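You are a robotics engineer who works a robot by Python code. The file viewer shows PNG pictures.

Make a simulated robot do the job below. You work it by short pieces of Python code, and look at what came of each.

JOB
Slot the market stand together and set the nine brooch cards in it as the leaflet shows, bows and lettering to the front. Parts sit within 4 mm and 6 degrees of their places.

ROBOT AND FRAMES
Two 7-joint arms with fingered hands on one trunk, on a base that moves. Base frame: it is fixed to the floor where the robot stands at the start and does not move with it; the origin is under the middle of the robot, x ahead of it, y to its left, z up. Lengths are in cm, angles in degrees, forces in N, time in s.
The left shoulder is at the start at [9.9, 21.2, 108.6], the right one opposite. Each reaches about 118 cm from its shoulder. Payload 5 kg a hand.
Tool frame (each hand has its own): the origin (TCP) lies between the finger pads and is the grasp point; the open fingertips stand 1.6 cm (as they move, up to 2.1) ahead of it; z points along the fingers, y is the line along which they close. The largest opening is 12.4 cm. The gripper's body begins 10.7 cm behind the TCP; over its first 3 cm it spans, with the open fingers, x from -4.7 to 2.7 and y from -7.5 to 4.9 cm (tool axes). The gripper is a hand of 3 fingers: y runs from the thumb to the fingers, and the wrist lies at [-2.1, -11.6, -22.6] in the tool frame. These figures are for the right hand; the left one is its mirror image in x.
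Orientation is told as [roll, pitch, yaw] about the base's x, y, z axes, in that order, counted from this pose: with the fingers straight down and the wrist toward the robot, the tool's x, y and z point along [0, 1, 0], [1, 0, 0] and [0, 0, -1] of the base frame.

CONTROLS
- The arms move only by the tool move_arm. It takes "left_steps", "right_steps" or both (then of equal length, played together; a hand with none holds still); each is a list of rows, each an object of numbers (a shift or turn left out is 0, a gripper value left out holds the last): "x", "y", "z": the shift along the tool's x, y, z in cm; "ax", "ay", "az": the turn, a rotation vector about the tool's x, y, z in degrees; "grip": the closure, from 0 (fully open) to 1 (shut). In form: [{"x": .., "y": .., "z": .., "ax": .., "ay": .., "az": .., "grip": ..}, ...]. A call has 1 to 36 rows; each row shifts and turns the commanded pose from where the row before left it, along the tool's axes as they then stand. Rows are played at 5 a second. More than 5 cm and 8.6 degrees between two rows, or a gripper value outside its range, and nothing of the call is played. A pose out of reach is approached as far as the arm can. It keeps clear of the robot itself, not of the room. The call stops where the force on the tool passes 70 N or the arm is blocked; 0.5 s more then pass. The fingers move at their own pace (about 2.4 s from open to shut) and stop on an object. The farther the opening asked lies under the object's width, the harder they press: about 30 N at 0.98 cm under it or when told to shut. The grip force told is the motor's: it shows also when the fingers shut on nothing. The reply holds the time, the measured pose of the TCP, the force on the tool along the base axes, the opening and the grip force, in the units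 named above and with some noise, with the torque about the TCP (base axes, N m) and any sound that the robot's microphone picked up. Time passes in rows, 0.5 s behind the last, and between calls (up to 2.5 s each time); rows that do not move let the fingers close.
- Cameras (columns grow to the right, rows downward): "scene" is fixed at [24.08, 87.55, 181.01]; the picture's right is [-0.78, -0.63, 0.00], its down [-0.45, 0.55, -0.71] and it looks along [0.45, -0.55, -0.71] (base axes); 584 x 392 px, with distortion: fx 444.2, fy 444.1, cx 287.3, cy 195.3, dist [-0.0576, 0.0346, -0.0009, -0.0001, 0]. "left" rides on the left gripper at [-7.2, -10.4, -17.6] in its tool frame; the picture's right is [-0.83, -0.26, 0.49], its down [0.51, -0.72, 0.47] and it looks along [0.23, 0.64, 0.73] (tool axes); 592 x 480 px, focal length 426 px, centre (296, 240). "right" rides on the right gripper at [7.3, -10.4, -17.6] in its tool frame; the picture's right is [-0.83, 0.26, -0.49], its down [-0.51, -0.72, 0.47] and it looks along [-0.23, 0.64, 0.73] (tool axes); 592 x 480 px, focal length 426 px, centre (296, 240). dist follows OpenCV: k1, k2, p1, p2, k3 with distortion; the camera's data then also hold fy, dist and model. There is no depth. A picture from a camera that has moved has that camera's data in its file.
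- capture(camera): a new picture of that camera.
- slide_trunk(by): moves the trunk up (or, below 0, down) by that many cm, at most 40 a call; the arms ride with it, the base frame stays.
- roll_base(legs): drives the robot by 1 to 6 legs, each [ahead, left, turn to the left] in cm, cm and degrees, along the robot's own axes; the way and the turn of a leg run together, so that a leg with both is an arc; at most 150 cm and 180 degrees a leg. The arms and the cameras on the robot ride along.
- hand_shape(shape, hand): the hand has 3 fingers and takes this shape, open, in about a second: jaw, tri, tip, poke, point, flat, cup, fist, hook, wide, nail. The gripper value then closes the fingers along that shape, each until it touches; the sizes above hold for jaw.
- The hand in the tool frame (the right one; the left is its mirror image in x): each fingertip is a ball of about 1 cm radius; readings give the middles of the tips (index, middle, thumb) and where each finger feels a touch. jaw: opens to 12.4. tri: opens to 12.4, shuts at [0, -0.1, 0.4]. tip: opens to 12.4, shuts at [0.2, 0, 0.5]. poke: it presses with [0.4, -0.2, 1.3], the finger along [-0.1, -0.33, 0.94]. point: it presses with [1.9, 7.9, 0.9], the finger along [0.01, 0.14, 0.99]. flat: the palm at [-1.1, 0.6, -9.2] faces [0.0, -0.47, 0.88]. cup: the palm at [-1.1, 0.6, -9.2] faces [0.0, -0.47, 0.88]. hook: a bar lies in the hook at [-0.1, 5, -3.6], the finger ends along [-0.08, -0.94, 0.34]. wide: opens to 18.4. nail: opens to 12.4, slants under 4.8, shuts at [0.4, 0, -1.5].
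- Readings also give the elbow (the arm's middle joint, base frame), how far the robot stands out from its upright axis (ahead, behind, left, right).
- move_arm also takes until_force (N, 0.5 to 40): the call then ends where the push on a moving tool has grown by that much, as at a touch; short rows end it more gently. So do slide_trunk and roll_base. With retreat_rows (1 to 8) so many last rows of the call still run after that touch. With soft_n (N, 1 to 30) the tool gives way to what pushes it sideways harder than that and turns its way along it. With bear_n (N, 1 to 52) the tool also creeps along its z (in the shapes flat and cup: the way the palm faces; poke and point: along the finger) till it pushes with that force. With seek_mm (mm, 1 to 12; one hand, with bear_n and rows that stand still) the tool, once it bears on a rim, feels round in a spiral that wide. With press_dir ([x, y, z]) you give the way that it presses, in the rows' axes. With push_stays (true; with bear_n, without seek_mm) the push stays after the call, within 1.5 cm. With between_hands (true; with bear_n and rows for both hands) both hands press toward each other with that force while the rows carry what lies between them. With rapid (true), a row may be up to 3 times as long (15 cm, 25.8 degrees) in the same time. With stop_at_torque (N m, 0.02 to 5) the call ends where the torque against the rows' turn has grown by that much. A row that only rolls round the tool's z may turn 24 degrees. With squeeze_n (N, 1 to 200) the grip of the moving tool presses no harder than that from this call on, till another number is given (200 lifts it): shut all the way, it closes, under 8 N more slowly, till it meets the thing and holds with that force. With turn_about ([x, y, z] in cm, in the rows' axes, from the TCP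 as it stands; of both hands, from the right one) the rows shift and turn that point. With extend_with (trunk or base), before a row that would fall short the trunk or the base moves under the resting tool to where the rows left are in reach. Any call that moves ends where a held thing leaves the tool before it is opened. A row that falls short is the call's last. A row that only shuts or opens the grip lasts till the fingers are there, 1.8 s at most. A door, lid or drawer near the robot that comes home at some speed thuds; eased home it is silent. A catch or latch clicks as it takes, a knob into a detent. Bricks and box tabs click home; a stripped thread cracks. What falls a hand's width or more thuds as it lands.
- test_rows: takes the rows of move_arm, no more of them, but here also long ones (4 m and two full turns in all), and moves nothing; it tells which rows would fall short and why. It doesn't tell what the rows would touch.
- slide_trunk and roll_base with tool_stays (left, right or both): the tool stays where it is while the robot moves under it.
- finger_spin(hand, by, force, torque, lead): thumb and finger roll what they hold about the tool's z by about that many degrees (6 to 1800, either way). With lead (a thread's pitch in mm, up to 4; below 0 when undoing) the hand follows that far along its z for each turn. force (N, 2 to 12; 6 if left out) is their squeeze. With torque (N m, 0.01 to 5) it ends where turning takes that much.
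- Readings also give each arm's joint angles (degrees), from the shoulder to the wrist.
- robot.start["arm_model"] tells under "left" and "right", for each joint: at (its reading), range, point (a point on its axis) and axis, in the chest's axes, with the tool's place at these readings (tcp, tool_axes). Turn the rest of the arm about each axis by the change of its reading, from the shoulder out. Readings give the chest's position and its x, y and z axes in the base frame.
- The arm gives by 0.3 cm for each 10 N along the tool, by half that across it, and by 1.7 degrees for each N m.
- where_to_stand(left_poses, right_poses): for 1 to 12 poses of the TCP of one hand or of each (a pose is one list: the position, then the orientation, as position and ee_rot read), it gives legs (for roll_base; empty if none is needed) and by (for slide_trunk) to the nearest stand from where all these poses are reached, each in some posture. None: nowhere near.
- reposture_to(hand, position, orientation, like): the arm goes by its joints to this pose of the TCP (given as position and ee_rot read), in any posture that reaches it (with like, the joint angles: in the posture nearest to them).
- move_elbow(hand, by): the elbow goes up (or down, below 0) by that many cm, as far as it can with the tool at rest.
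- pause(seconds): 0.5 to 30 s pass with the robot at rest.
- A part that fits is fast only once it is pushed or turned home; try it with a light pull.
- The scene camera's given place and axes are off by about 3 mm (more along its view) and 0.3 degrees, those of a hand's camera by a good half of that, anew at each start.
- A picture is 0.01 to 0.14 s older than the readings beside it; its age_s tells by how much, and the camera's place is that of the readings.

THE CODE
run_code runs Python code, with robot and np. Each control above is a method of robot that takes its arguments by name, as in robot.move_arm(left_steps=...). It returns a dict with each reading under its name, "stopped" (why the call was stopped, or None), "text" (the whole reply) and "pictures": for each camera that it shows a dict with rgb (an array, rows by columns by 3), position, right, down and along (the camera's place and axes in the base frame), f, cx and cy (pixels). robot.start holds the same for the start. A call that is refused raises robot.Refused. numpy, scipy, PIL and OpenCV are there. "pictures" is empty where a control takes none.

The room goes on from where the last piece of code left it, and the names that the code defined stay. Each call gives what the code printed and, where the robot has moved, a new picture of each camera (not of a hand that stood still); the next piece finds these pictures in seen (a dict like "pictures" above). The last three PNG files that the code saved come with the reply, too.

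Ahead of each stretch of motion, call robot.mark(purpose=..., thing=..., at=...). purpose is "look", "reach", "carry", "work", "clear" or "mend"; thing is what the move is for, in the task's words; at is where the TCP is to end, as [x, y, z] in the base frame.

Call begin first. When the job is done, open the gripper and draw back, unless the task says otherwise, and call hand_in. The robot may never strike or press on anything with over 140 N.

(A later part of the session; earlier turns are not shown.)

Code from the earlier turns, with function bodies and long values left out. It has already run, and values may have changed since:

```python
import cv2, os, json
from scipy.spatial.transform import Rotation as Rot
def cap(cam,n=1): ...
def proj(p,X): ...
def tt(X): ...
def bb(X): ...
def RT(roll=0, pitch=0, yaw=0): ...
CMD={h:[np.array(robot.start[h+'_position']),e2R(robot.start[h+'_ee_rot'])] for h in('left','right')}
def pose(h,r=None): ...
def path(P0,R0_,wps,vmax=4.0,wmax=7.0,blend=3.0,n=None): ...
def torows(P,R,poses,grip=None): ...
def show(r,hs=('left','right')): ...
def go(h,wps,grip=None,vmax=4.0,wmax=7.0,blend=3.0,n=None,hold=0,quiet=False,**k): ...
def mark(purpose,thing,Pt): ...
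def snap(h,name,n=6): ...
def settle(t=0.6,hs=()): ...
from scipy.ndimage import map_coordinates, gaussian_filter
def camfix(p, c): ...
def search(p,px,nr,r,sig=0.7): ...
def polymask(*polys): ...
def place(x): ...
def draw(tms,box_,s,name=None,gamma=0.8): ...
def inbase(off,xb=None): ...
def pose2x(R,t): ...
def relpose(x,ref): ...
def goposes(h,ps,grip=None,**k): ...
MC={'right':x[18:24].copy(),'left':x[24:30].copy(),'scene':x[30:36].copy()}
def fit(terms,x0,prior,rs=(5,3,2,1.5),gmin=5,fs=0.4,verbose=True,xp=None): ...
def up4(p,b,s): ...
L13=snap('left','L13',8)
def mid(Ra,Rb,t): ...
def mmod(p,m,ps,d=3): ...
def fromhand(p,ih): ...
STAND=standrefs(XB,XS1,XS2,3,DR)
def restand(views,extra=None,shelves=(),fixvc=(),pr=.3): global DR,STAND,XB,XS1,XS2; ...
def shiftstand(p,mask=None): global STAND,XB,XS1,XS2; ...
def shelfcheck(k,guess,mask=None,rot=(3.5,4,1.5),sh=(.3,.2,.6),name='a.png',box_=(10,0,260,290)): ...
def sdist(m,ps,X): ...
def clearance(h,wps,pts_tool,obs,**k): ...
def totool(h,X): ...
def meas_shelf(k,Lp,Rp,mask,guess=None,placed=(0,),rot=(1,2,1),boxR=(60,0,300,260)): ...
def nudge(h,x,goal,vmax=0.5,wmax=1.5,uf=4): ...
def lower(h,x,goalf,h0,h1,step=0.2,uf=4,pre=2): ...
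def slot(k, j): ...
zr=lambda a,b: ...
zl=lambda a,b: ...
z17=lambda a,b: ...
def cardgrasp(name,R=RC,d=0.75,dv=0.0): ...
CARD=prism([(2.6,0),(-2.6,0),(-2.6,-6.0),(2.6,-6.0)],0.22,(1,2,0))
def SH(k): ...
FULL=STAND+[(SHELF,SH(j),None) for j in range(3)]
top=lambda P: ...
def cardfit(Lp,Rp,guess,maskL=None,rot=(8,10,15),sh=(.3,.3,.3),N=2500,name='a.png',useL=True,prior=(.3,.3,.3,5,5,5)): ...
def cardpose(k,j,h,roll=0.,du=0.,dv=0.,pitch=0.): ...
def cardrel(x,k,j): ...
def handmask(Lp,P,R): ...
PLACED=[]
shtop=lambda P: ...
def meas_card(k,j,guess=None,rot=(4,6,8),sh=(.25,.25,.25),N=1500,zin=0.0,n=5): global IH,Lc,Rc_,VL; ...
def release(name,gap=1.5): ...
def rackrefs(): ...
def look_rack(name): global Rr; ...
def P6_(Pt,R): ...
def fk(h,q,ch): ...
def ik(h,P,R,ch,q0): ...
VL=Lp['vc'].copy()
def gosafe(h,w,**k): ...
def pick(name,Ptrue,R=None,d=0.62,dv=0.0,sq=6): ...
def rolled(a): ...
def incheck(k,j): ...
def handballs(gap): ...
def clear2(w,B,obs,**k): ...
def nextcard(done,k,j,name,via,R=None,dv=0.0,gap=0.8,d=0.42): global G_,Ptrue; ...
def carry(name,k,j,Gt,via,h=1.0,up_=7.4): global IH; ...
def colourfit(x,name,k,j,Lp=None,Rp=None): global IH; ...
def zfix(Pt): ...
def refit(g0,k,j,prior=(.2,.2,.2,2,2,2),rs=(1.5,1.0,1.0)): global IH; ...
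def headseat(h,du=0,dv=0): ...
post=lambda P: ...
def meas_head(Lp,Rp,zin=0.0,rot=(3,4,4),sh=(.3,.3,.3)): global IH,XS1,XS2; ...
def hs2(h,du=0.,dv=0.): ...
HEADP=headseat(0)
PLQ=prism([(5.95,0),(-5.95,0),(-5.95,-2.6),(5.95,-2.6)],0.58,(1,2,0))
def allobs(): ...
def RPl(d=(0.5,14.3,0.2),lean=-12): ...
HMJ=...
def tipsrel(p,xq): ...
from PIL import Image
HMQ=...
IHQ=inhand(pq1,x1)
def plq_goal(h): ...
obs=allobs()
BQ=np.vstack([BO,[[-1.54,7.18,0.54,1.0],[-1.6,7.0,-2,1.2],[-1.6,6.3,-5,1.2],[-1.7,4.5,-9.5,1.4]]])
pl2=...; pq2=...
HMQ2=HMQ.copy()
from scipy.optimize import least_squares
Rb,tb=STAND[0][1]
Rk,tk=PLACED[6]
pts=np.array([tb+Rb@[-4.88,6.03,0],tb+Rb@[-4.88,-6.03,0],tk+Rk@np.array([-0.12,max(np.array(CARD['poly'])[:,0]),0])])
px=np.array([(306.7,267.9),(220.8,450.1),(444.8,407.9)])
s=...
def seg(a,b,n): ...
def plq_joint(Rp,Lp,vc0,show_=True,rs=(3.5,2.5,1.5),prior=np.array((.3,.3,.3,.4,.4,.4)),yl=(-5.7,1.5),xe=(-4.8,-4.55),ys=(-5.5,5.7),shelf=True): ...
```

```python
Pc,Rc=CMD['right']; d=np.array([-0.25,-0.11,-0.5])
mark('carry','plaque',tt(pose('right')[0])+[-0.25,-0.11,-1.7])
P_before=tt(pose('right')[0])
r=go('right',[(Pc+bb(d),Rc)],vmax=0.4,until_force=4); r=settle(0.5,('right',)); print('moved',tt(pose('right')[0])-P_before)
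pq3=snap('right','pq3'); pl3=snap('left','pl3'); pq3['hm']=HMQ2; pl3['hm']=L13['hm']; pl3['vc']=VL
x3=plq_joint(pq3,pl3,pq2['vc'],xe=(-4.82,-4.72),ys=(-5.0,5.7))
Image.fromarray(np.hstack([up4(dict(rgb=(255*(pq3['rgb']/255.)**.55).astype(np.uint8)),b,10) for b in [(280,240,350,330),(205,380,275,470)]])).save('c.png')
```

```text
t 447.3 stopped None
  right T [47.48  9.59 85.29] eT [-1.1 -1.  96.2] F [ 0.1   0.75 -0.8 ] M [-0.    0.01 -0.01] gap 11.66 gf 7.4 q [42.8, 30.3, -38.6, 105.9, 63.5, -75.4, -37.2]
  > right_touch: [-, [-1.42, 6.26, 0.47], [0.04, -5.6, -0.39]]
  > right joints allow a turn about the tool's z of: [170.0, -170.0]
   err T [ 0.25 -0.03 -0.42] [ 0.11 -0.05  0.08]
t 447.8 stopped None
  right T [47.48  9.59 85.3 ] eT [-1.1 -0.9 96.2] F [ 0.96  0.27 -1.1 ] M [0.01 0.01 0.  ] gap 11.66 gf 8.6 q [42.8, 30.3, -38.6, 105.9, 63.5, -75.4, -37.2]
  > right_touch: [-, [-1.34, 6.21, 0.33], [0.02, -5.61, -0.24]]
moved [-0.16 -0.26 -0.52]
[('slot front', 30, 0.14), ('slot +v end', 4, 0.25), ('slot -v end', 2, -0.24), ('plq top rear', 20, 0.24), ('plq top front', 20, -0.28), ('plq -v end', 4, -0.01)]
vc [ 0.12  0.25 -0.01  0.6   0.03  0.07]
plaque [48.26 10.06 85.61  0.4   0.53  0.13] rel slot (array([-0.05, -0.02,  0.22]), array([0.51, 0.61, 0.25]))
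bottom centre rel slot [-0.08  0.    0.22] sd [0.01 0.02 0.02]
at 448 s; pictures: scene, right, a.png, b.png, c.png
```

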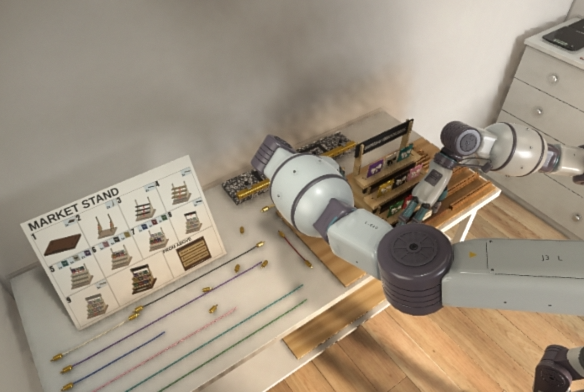

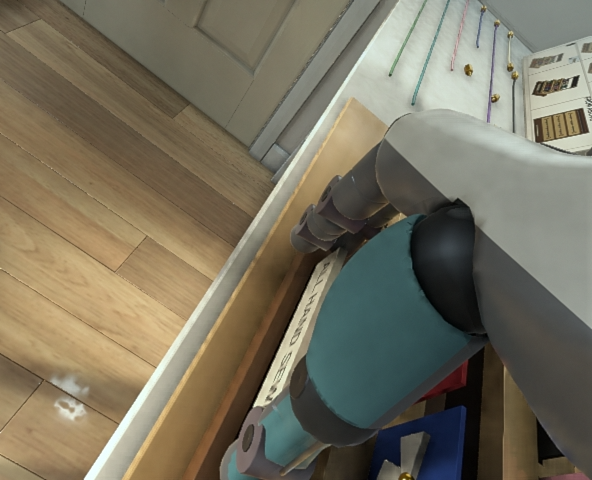

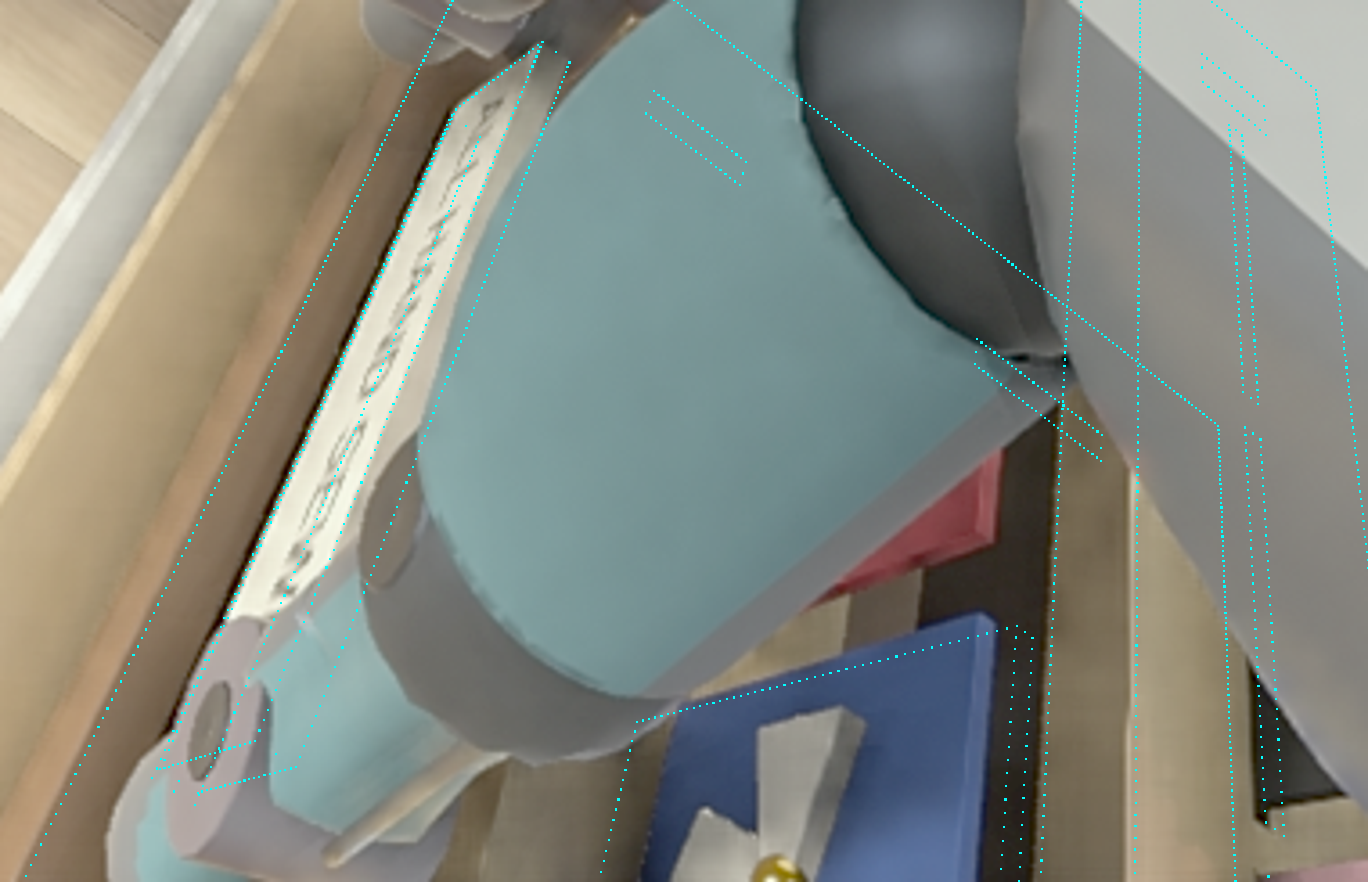

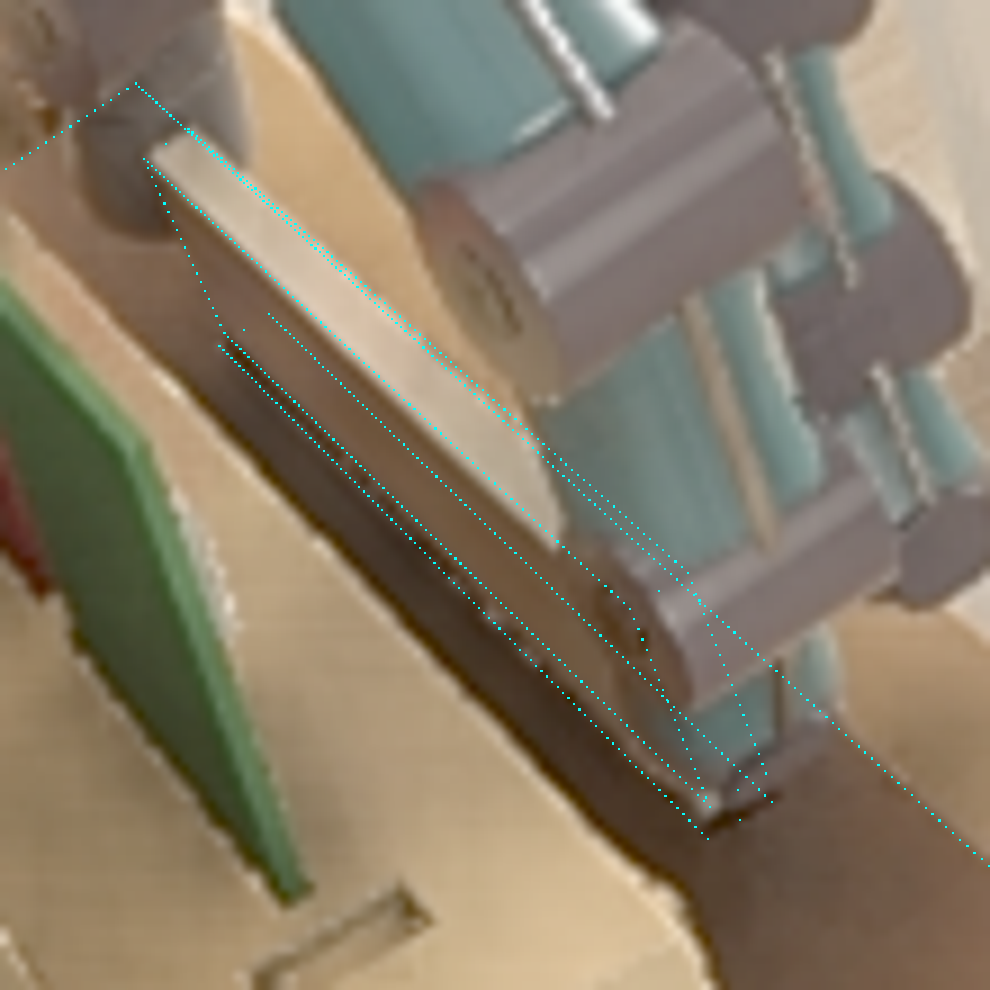

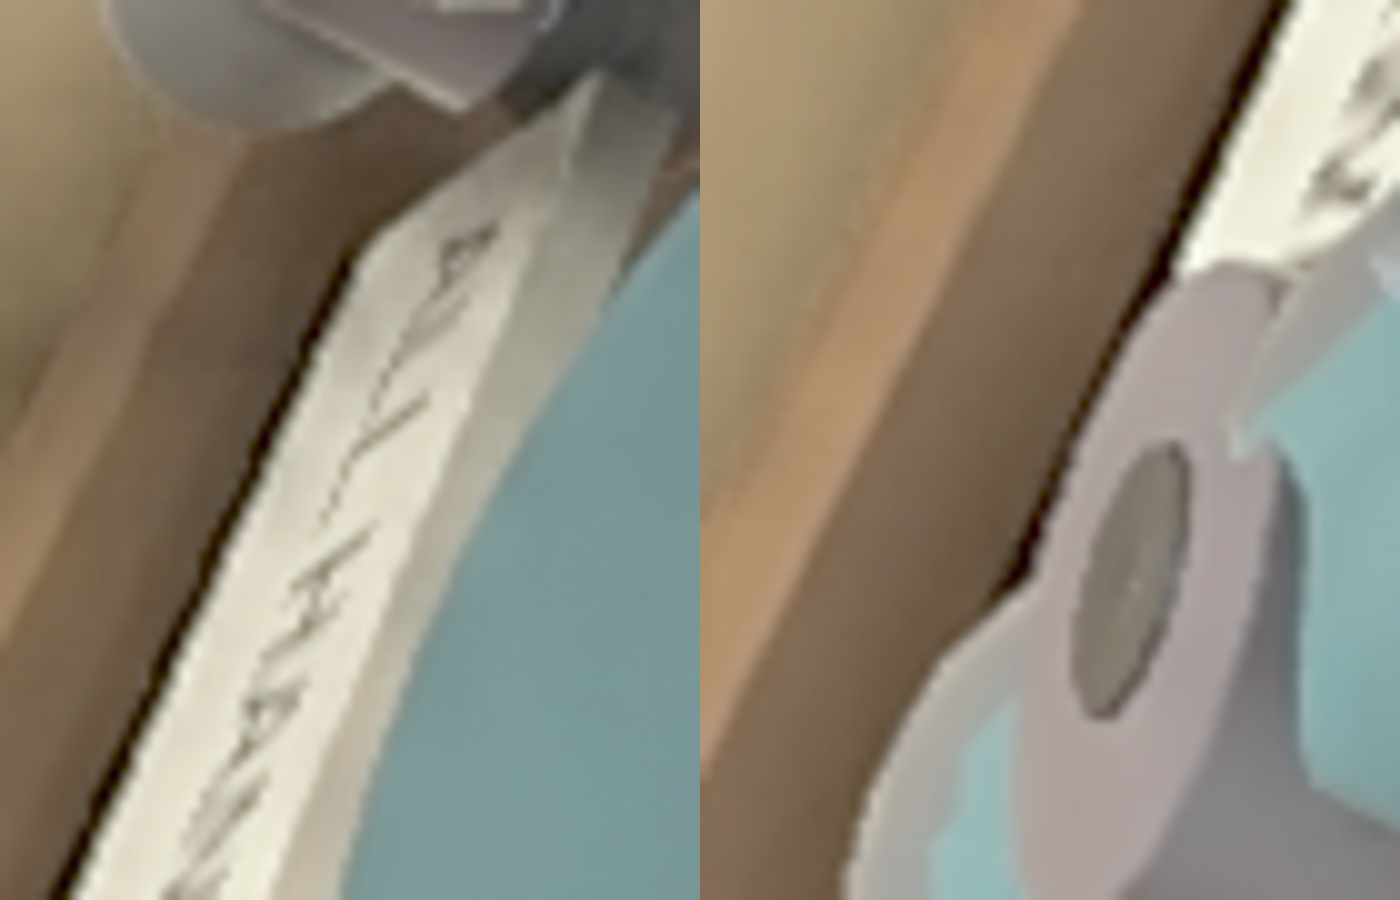

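```python
def prof(p,vc,xs,y0,y1,z=0,n=25):
    c=camfix(p,MC['right']+vc); Rb,tb=STAND[0][1]; out=[]
    for x in xs:
        P=np.stack([np.full(n,x),np.linspace(y0,y1,n),np.full(n,z)],1); q=proj(c,bb(P@Rb.T+tb))
        out.append(map_coordinates(p['rgbf'].mean(2),[q[:,1],q[:,0]],order=1).mean())
    return np.array(out)
xs=np.arange(-6.2,-4.3,0.04)
for p,vc in((pq2,pq2['vc']),(pq3,pq2['vc'])):
    for (y0,y1) in((-3.5,-0.5),(2,5)):
        pr=prof(p,vc,xs,y0,y1); g=np.gradient(pr,xs)
        f=lambda lo,hi,sg:(lambda k:float(np.sum(xs[k]*np.clip(sg*g[k],0,None)**2)/np.sum(np.clip(sg*g[k],0,None)**2)))((xs>lo)&(xs<hi))
        print(y0,y1,'base edge',round(f(-6.1,-5.5,-1),3),'slot edge',round(f(-5.15,-4.6,-1),3),'plaque edge',round(f(-5.0,-4.3,1),3))
        print('  ',pr.round(0)[::2])
print(np.round(pose2x(*fromhand(dict(pq3,vc=pq2['vc']),IHQ)),2))
```

```text
-3.5 -0.5 base edge -5.779 slot edge -4.894 plaque edge -4.34
   [79. 83. 85. 87. 88. 77. 59. 59. 57. 53. 51. 50. 48. 46. 45. 44. 36.  8.  5.  6.  5.  6. 22. 47.]
2 5 base edge -5.771 slot edge -4.887 plaque edge -4.35
   [58. 60. 62. 66. 67. 60. 46. 43. 42. 40. 39. 38. 38. 37. 37. 38. 31.  7.  4.  4.  4.  6. 22. 52.]
-3.5 -0.5 base edge -5.731 slot edge -4.864 plaque edge -4.689
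   [ 75.  78.  81.  83.  85.  85.  68.  56.  56.  55.  53.  53.  52.  49.  44.  40.  39.  20.  11. 127. 208. 202. 207. 211.]
2 5 base edge -5.728 slot edge -4.863 plaque edge -4.691
   [ 55.  58.  59.  63.  65.  64.  53.  44.  44.  43.  42.  42.  41.  38.  34.  32.  31.  19.  16. 112. 179. 175. 178. 183.]
[48.39 10.03 85.62 -0.34 -0.32 -0.13]
at 448 s; pictures: none, as the robot has not moved
```

```python
Pc,Rc=CMD['right']; P_before=tt(pose('right')[0])
mark('carry','plaque',P_before+[0,0,-1.2])
ps=[(Pc+bb([0,0,-0.16*k]),Rc) for k in range(1,11)]
r=goposes('right',ps,until_force=3); r=settle(0.5,('right',)); print('moved',tt(pose('right')[0])-P_before, 'mean F',tt(r['right_mean force']))
pq4=snap('right','pq4'); pl4=snap('left','pl4'); pq4['hm']=HMQ2; pl4['hm']=L13['hm']; pl4['vc']=VL
gm=lambda p:dict(rgb=(255*(p['rgb']/255.)**.55).astype(np.uint8))
Image.fromarray(np.hstack([up4(gm(p),(205,235,365,470),4) for p in (pq3,pq4)])).save('a.png')
Image.fromarray(np.hstack([up4(gm(p),(400,70,510,180),7) for p in (pl3,pl4)])).save('b.png')
```

```text
t 450.4 stopped stopped in row 10 (right hand): the force on the tool changed by as much as was asked; the commanded pose now lies on the row's line, as far along as the tool got
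  right T [47.4   9.52 84.19] eT [-1.1 -1.  96.2] F [-0.29 -0.08  0.9 ] M [-0.    0.01 -0.01] gap 11.64 gf 7.8 q [42.2, 30.3, -38.8, 105.3, 63.3, -74.5, -38.0]
  > right_touch: [-, [-1.4, 6.3, 0.36], [0.0, -5.66, -0.33]]
  > right joints allow a turn about the tool's z of: [170.0, -170.0]
  > stopped in row 10 (right hand): the force on the tool changed by as much as was asked; the commanded pose now lies on the row's line, as far along as the tool got
t 450.9 stopped None
  right T [47.4   9.52 84.19] eT [-1.1 -1.  96.2] F [-1.46  0.01 -0.5 ] M [ 0.03  0.01 -0.01] gap 11.64 gf 7.8 q [42.2, 30.3, -38.8, 105.2, 63.3, -74.5, -38.0]
  > right_touch: [-, [-1.38, 6.29, 0.36], [0.0, -5.6, -0.3]]
moved [-0.08 -0.08 -1.11] mean F [ 0.11 -0.11  0.84]
at 451 s; pictures: scene, right, a.png, b.png
```

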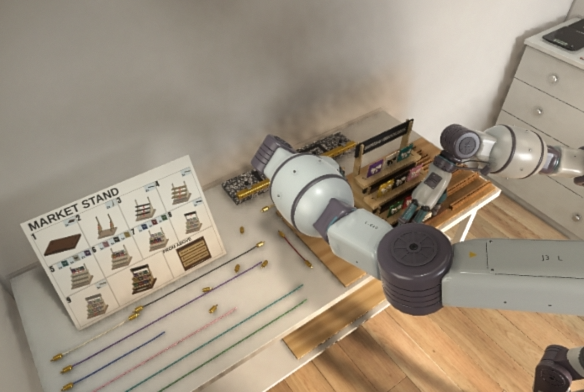

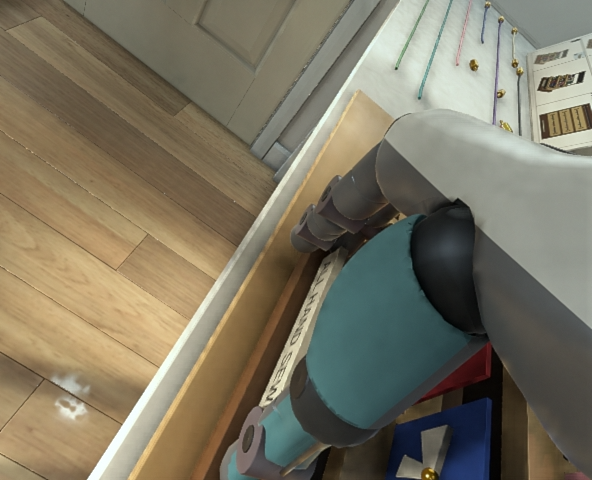

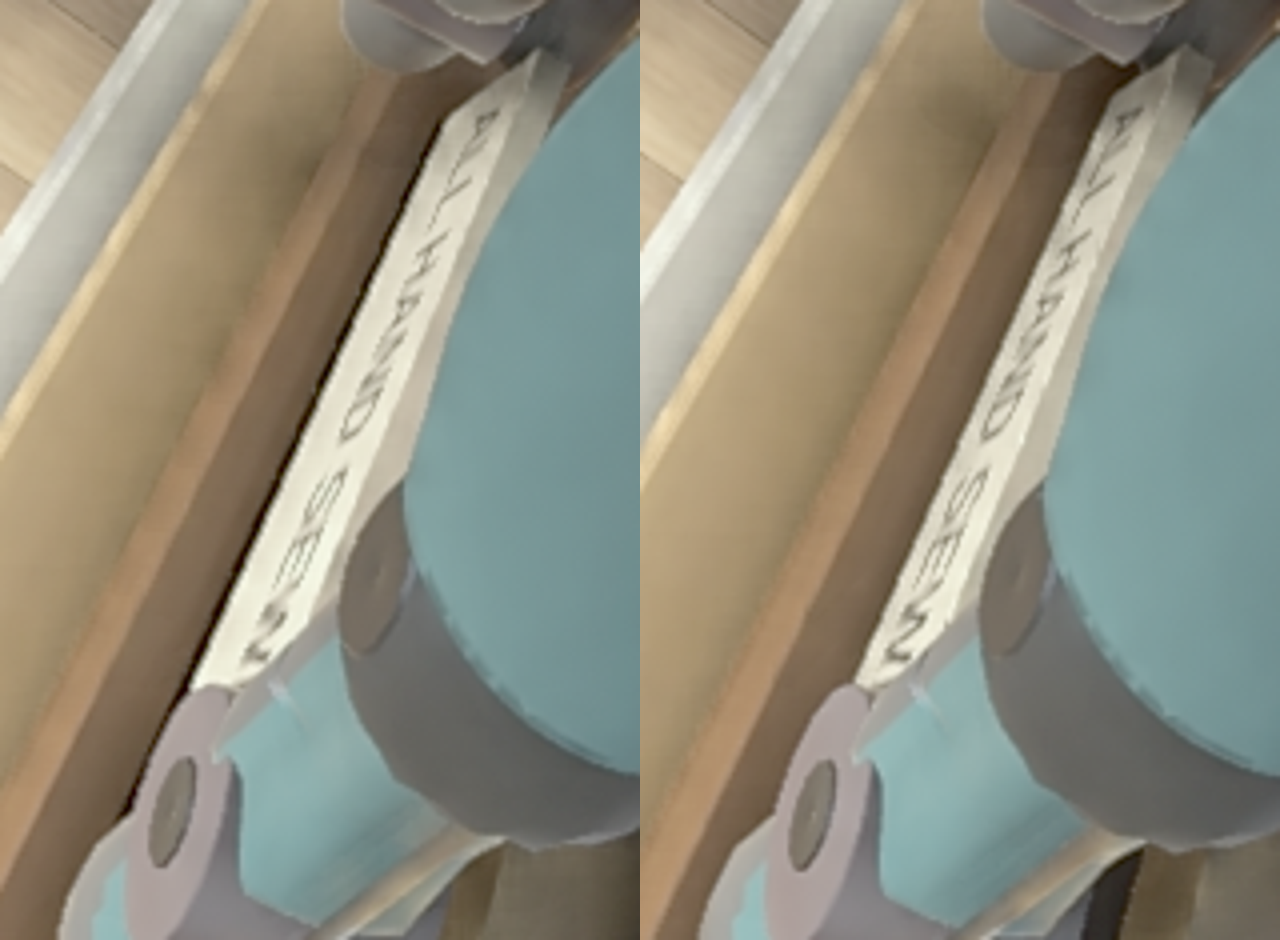

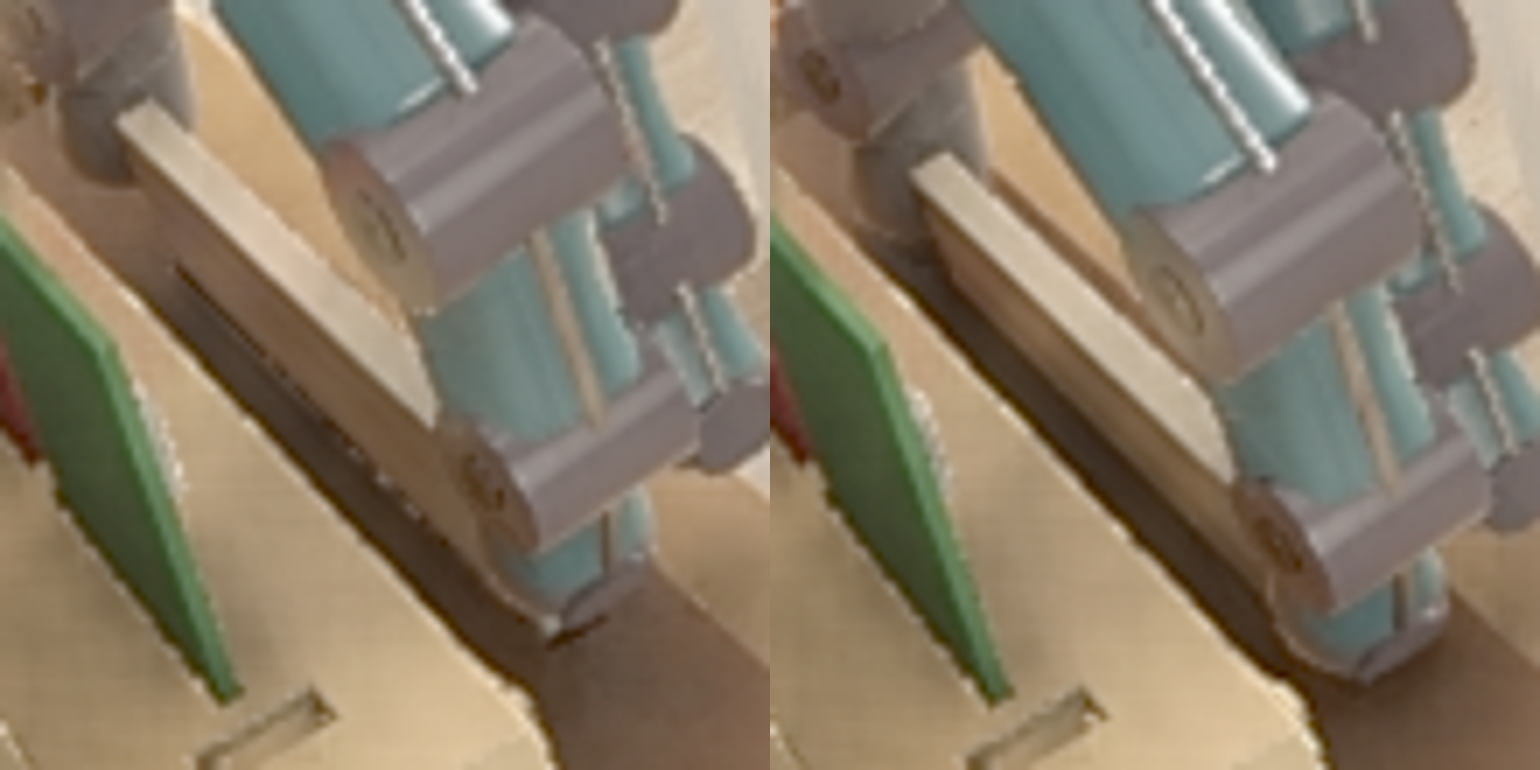

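```python
P0,R0c=pose('right'); p0=pq4
Mc=np.stack([p0[k] for k in('right','down','along')],1); camT=(R0c.T@Mc,R0c.T@(p0['position']-P0))
def vcam(P,R,camT=camT,p0=p0):
    q=dict(p0); M=R@camT[0]; q['right'],q['down'],q['along']=M.T; q['position']=P+R@camT[1]; return q
KP=np.array([[u,v,z] for u,z in[(48.3,84.5),(47,82.8),(52.6,92),(57.6,96),(62.6,100),(HEADP[1][0],HEADP[1][2]),(50.5,86)] for v in(-1,10,21)])
print(HEADP[1]); dist_in=cv2.distanceTransform((np.pad(HMJ,1,constant_values=1)==0).astype(np.uint8),cv2.DIST_L2,3)[1:-1,1:-1]
best=[]
for u in(30,34,38):
  for v in(-16,-12,-8,-4,0):
    for z in(92,96,100,104):
      for yaw in(20,35,50,65,80):
        for pit in(0,-10,-20,-30):
            R=RT(0,pit,yaw); q=proj(vcam(bb([u,v,z]),R),bb(KP)); ok=(q[:,0]>0)&(q[:,0]<591)&(q[:,1]>0)&(q[:,1]<479)
            qi=np.clip(q,0,[591,479]).astype(int); d=np.where(ok,dist_in[qi[:,1],qi[:,0]],0)
            best.append(((d>4).sum()-0.02*np.degrees(Rot.from_matrix(R@R0c.T).magnitude())-0.03*np.linalg.norm(np.array([u,v,z])-tt(P0)),(d>4).sum(),u,v,z,pit,yaw))
best.sort(reverse=True)
for b in best[:12]: print(np.round(b,2))
```

```text
[ 66.11  10.   105.37]
[ 18.81  21.    38.   -16.    92.   -30.    35.  ]
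[ 18.78  21.    38.   -16.   100.   -20.    35.  ]
[ 18.77  21.    38.   -16.    96.   -30.    35.  ]
[ 18.77  21.    34.   -16.    92.   -30.    35.  ]
[ 18.73  21.    34.   -16.    96.   -30.    35.  ]
[ 18.72  21.    38.   -16.   100.   -30.    35.  ]
[ 18.72  21.    38.   -16.   104.   -20.    35.  ]
[ 18.64  21.    34.    -8.    96.   -30.    20.  ]
[ 18.49  21.    30.   -12.    96.   -30.    20.  ]
[ 18.43  21.    30.   -12.   100.   -30.    20.  ]
[ 18.42  21.    30.   -12.   104.   -20.    20.  ]
[ 17.84  20.    38.   -16.    96.   -20.    35.  ]
at 451 s; pictures: none, as the robot has not moved
```

```python
Pc,Rc=CMD['right']; Pend,Rend=bb([38,-16,100]),RT(0,-20,35)
w=[(Pc+bb([-0.05,0.25,0.5]),Rc),(Pc+bb([-0.5,0.25,4.5]),Rc),(bb([42.5,4,93]),mid(Rc,Rend,0.15)),(Pend,Rend)]
kk=dict(vmax=3.0,wmax=6,blend=2.0)
print(clear2(w,BQ,obs,**kk))
rows=torows(*CMD['right'],path(*CMD['right'],w,**kk)); t_=robot.test_rows(right_steps=rows)['text']; print(len(rows),t_[:300])
print([np.round(tt(q[0]-Pc),2) for q in path(*CMD['right'],w,**kk)[:5]])
```

```text
[1.2 1.4 1.9 3.6 5.5 6.8 7.3 7.5 7.7 8.1 8.9 9.  9.  9.  9.  9. ]
16 right hand would fall short: row 13, 14, 15, 16 (row 13: joint 4 at its end (1 is at the shoulder); short by 2.4 cm and 6.0 degrees; the last pose is in reach with the trunk moved by -50.0 cm; with extend_with the robot looks for a place from which the rows are in reach)
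right fingertips at the last
[array([-0.06,  0.19,  0.55]), array([-0.31,  0.24,  2.78]), array([-1.13, -0.59,  5.04]), array([-2.58, -2.48,  6.54]), array([-4.05, -4.41,  7.98])]
at 451 s; pictures: scene
```

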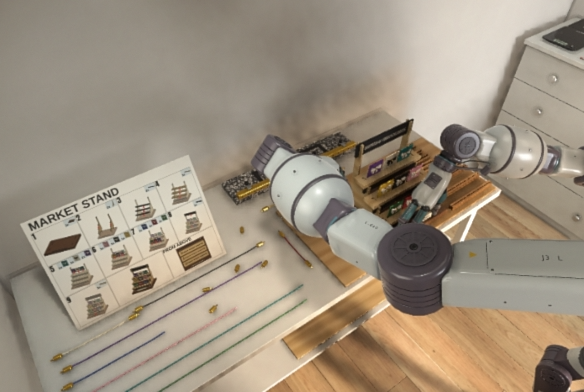

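```python
best=[]
for u in(36,40,44,48,52):
  for v in(-26,-22,-18,-14):
    for z in(92,96,100,104):
      for yaw in(35,45,55,65,80):
        for pit in(0,-10,-20):
          for rol in(0,10,20):
            R=RT(rol,pit,yaw); q=proj(vcam(bb([u,v,z]),R),bb(KP)); ok=(q[:,0]>0)&(q[:,0]<591)&(q[:,1]>0)&(q[:,1]<479)
            qi=np.clip(q,0,[591,479]).astype(int); d=np.where(ok,dist_in[qi[:,1],qi[:,0]],0)
            best.append(((d>4).sum()-0.02*np.degrees(Rot.from_matrix(R@R0c.T).magnitude())-0.03*np.linalg.norm(np.array([u,v,z])-tt(P0)),(d>4).sum(),u,v,z,rol,pit,yaw))
best.sort(reverse=True); good=[]
for b in best[:120]:
    Pend,Rend=bb(b[2:5]),RT(*b[5:8])
    w=[(Pc+bb([-0.05,0.25,0.5]),Rc),(Pc+bb([-0.5,0.25,4.5]),Rc),(bb([43,2,92]),mid(Rc,Rend,0.15)),(Pend,Rend)]
    rows=torows(*CMD['right'],path(*CMD['right'],w,**kk)); t_=robot.test_rows(right_steps=rows)['text']
    if 'every row is in reach' in t_:
        good.append(b); print(np.round(b,2),len(rows),clear2(w,BQ,obs,**kk).min())
        if len(good)>=8: break
```

```text
[ 19.26  21.    52.   -22.    96.     0.   -20.    65.  ] 16 1.2
[ 19.25  21.    52.   -22.    96.    10.   -20.    65.  ] 16 1.2
[ 19.24  21.    52.   -22.    92.    20.   -20.    65.  ] 16 1.2
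[ 19.2  21.   52.  -22.   96.   20.  -20.   65. ] 16 1.2
[ 19.2  21.   52.  -18.   96.   10.  -20.   55. ] 15 1.2
[ 19.2  21.   52.  -22.  100.   20.  -10.   65. ] 16 1.2
[ 19.18  21.    48.   -26.    92.    10.   -20.    65.  ] 17 1.2
[ 19.16  21.    52.   -18.    96.    20.   -20.    55.  ] 15 1.2
at 451 s; pictures: scene
```

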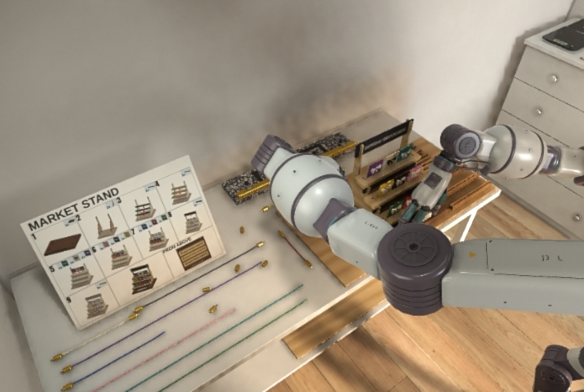

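```python
good=[]
for b in [b for b in best if b[2]<=44 and b[1]==21][:150]:
    Pend,Rend=bb(b[2:5]),RT(*b[5:8])
    w=[(Pc+bb([-0.05,0.25,0.5]),Rc),(Pc+bb([-0.5,0.25,4.5]),Rc),(bb([44,2,92]),mid(Rc,Rend,0.15)),(Pend,Rend)]
    rows=torows(*CMD['right'],path(*CMD['right'],w,**kk)); t_=robot.test_rows(right_steps=rows)['text']
    if 'every row is in reach' in t_:
        good.append(b); print(np.round(b,2),len(rows),clear2(w,BQ,obs,**kk))
        if len(good)>=6: break
```

```text
[ 19.13  21.    44.   -26.    92.    20.   -20.    65.  ] 16 [1.2 1.4 1.9 3.3 4.7 5.9 6.  5.7 5.6 6.3 7.2 9.  9.  9.  9.  9. ]
[ 19.09  21.    44.   -22.    92.    20.   -20.    55.  ] 15 [1.2 1.4 1.8 3.2 4.6 5.7 5.6 5.2 5.  5.6 6.8 8.7 9.  9.  9. ]
[ 19.09  21.    44.   -22.    96.    10.   -20.    55.  ] 15 [1.2 1.4 1.8 3.2 4.6 5.8 5.6 5.3 5.3 6.1 8.1 9.  9.  9.  9. ]
[ 19.08  21.    44.   -22.    96.     0.   -20.    55.  ] 15 [1.2 1.4 1.8 3.2 4.5 5.7 5.6 5.2 5.2 6.  8.1 9.  9.  9.  9. ]
[ 19.03  21.    44.   -18.    96.    10.   -20.    45.  ] 15 [1.2 1.4 1.8 3.1 4.3 5.5 5.4 5.  4.8 4.9 6.3 8.5 9.  9.  9. ]
[ 19.01  21.    44.   -18.    96.    20.   -20.    45.  ] 15 [1.2 1.4 1.8 3.1 4.4 5.6 5.4 5.  4.9 5.  6.3 8.4 9.  9.  9. ]
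at 451 s; pictures: scene
```

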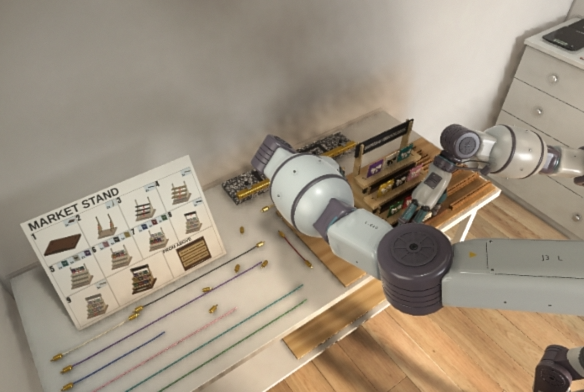

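```python
Pend,Rend=bb([44,-18,96]),RT(10,-20,45)
mark('clear','plaque',[44,-18,96])
r=robot.move_arm(right_steps=[{'grip':0.0}]); show(r,('right',)); print(r['right_fingertips'])
if r['right_finger_gap']>12.1:
    w=[(Pc+bb([-0.02,0.25,0.5]),Rc),(Pc+bb([-0.3,0.25,4.5]),Rc),(bb([44,2,92]),mid(Rc,Rend,0.15)),(Pend,Rend)]
    # first rows short, so that the fingers leave the plaque's ends gently
    ps=[(Pc+bb([0,0.2,0.15]),Rc),(Pc+bb([0,0.27,0.8]),Rc)]+path(Pc+bb([0,0.27,0.8]),Rc,w[1:],**kk)
    r=goposes('right',ps); r=settle(0.5,('right',))
    pq5=snap('right','pq5'); pl5=snap('left','pl5'); ps5=cap('scene',6)
    Image.fromarray(pq5['rgb']).resize((1480,1200),Image.BICUBIC).save('a.png')
    Image.fromarray(up4(pl5,(100,0,592,360),3)).save('b.png')
```

```text
t 456.0 stopped None
  right T [47.39  9.53 84.17] eT [-1.1 -1.  96.2] F [-0.09 -1.17  0.  ] M [-0.05 -0.   -0.03] gap 11.82 gf 0.1 q [42.2, 30.3, -38.9, 105.2, 63.3, -74.6, -38.0]
  > right joints allow a turn about the tool's z of: [170.0, -170.0]
[[0.85, 6.06, 0.63], [-1.49, 7.23, 0.43], [-0.01, -6.94, 0.29]]
at 456 s; pictures: scene
```

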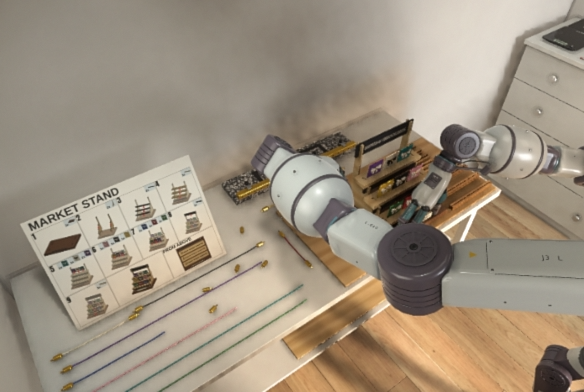

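```python
r=settle(0.5,('right',)); print(r['right_fingertips'],r.get('right_touch'))
pq5=snap('right','pq5',3); pl5=snap('left','pl5',3)
Image.fromarray(np.hstack([up4(gm(p),(205,235,365,470),4) for p in (pq4,pq5)])).save('a.png')
Image.fromarray(np.hstack([up4(gm(p),(400,70,510,180),7) for p in (pl4,pl5)])).save('b.png')
```

```text
t 456.5 stopped None
  right T [47.39  9.53 84.17] eT [-1.1 -1.  96.2] F [-0.22  0.04  0.5 ] M [0.01 0.01 0.01] gap 11.82 gf 0.0 q [42.2, 30.3, -38.9, 105.2, 63.3, -74.6, -38.0]
[[0.85, 6.06, 0.63], [-1.49, 7.23, 0.43], [-0.01, -6.94, 0.29]] None
at 457 s; pictures: scene, a.png, b.png
```

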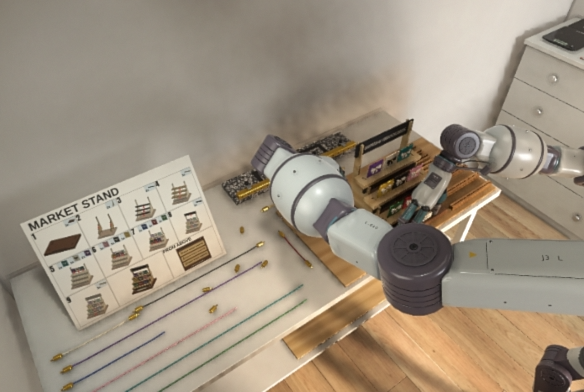

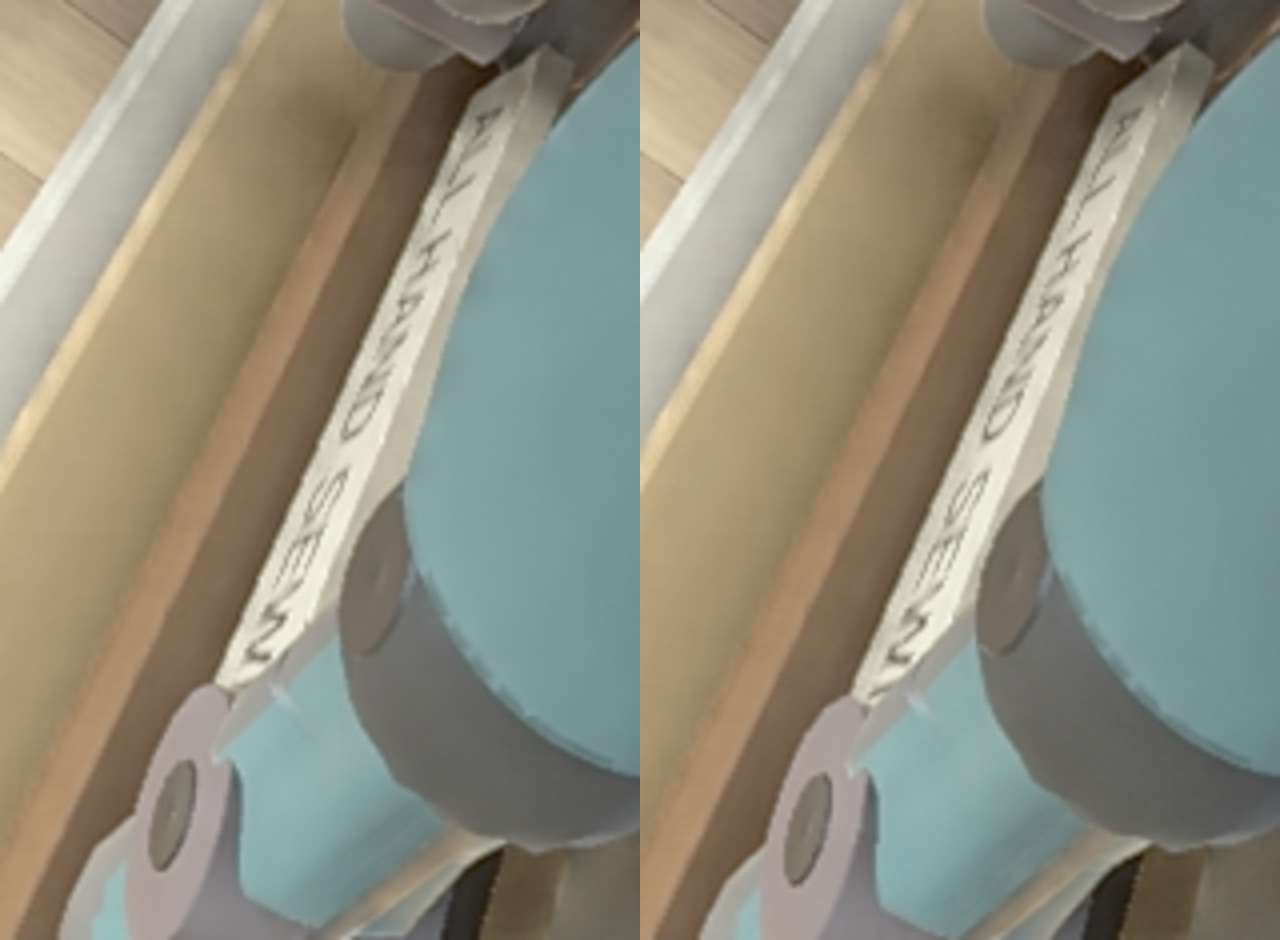

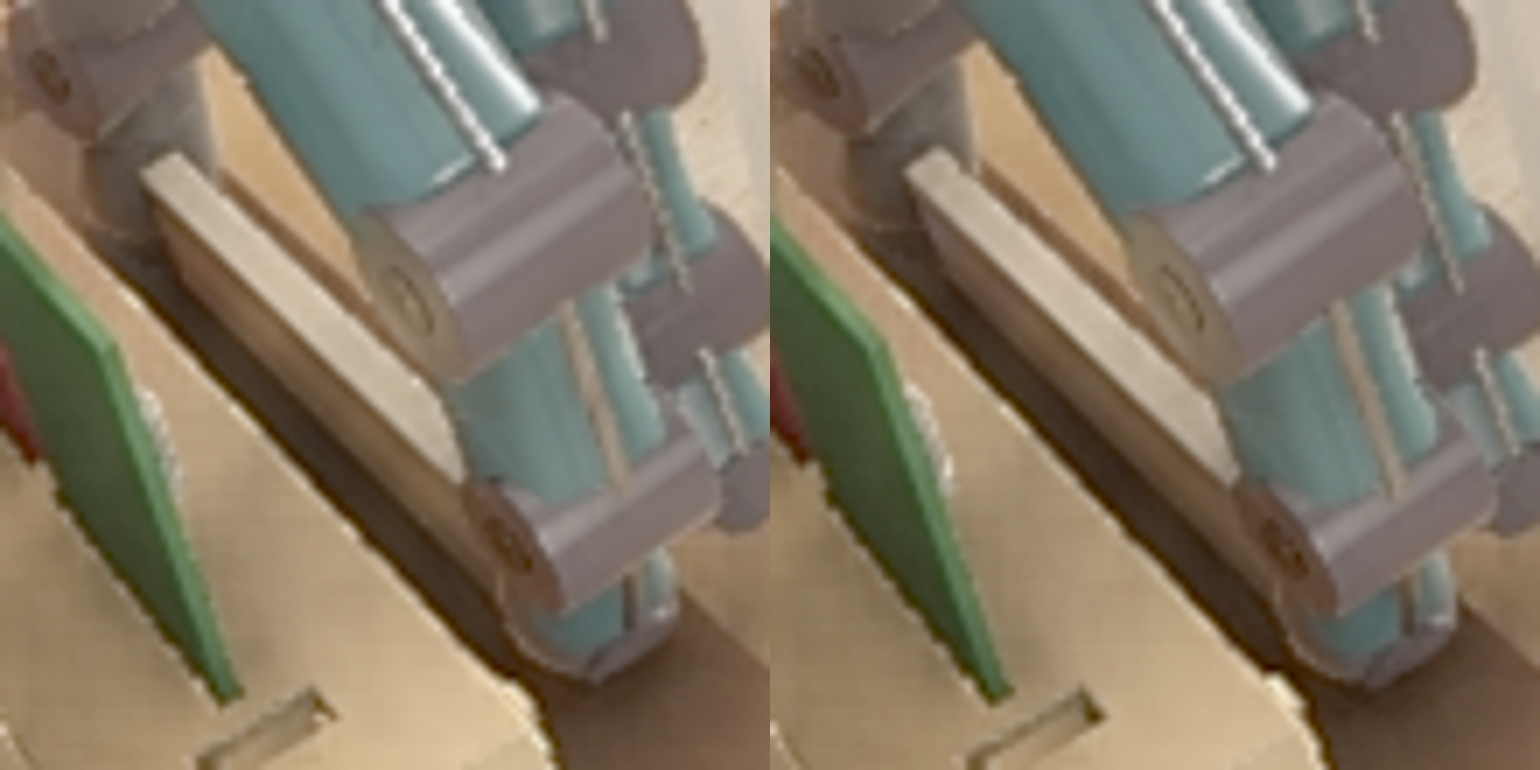

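```python
mark('clear','plaque',[44,-18,96])
ps=[(Pc+bb([0,0.10,0.25]),Rc),(Pc+bb([0,0.16,0.7]),Rc),(Pc+bb([0,0.18,1.4]),Rc),(Pc+bb([0,0.18,2.3]),Rc)]
rows=torows(*CMD['right'],ps)
for q in rows: q['grip']=0.0
r=robot.move_arm(right_steps=rows); show(r,('right',)); print(r['right_fingertips'],r.get('right_touch'))
CMD['right']=[ps[-1][0].copy(),Rc.copy()]
pl6=snap('left','pl6',2)
d=np.abs(pl6['rgbf'][95:122,424:446]-pl5['rgbf'][95:122,424:446]).mean(); print('diff',d)
Image.fromarray(np.hstack([up4(gm(p),(400,70,510,180),7) for p in (pl5,pl6)])).save('b.png')
if not r['stopped'] and r.get('right_touch') is None:
    w=[(Pc+bb([-0.4,0.18,4.8]),Rc),(bb([44,2,92]),mid(Rc,Rend,0.15)),(Pend,Rend)]
    r=gosafe('right',w,**kk); r=settle(0.5,('right',)); print(r['right_fingertips'])
    pq7=snap('right','pq7'); pl7=snap('left','pl7'); ps7=cap('scene',6)
    Image.fromarray(pq7['rgb']).resize((1480,1200),Image.BICUBIC).save('a.png')
    Image.fromarray(up4(pl7,(100,0,592,360),3)).save('c.png')
```

```text
t 457.7 stopped None
  right T [47.39  9.77 86.71] eT [-1.1 -1.  96.2] F [0.76 0.63 0.1 ] M [ 0.01 -0.01  0.  ] gap 11.63 gf 0.0 q [43.5, 30.4, -38.5, 106.8, 63.9, -76.3, -36.1]
  > right joints allow a turn about the tool's z of: [160.0, -170.0]
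[[0.76, 6.91, 0.5], [-1.49, 7.23, 0.43], [0.02, -7.34, 0.25]] None
diff 8.15628507295174
t 461.8 stopped None
  right T [ 44.   -17.75  96.18] eT [  9.9 -19.7  44.8] F [-0.52 -0.35  0.6 ] M [-0.02  0.02  0.03] gap 11.63 gf 0.1 q [-8.9, 48.1, 14.5, 132.2, 69.2, -48.8, -9.3]
  > right joints allow a turn about the tool's z of: [90.0, -200.0]
   err T [0.   0.25 0.18] [-0.28  0.15 -0.23]
t 462.4 stopped None
  right T [ 44.01 -17.74  96.15] eT [  9.7 -19.7  44.9] F [ 0.15 -0.17  0.4 ] M [0.   0.02 0.02] gap 11.63 gf 0.0 q [-8.9, 48.2, 14.4, 132.2, 69.0, -48.9, -9.2]
[[0.76, 6.91, 0.5], [-1.49, 7.19, 0.45], [0.06, -7.13, 0.12]]
at 465 s; pictures: scene, right, b.png, a.png, c.png
```

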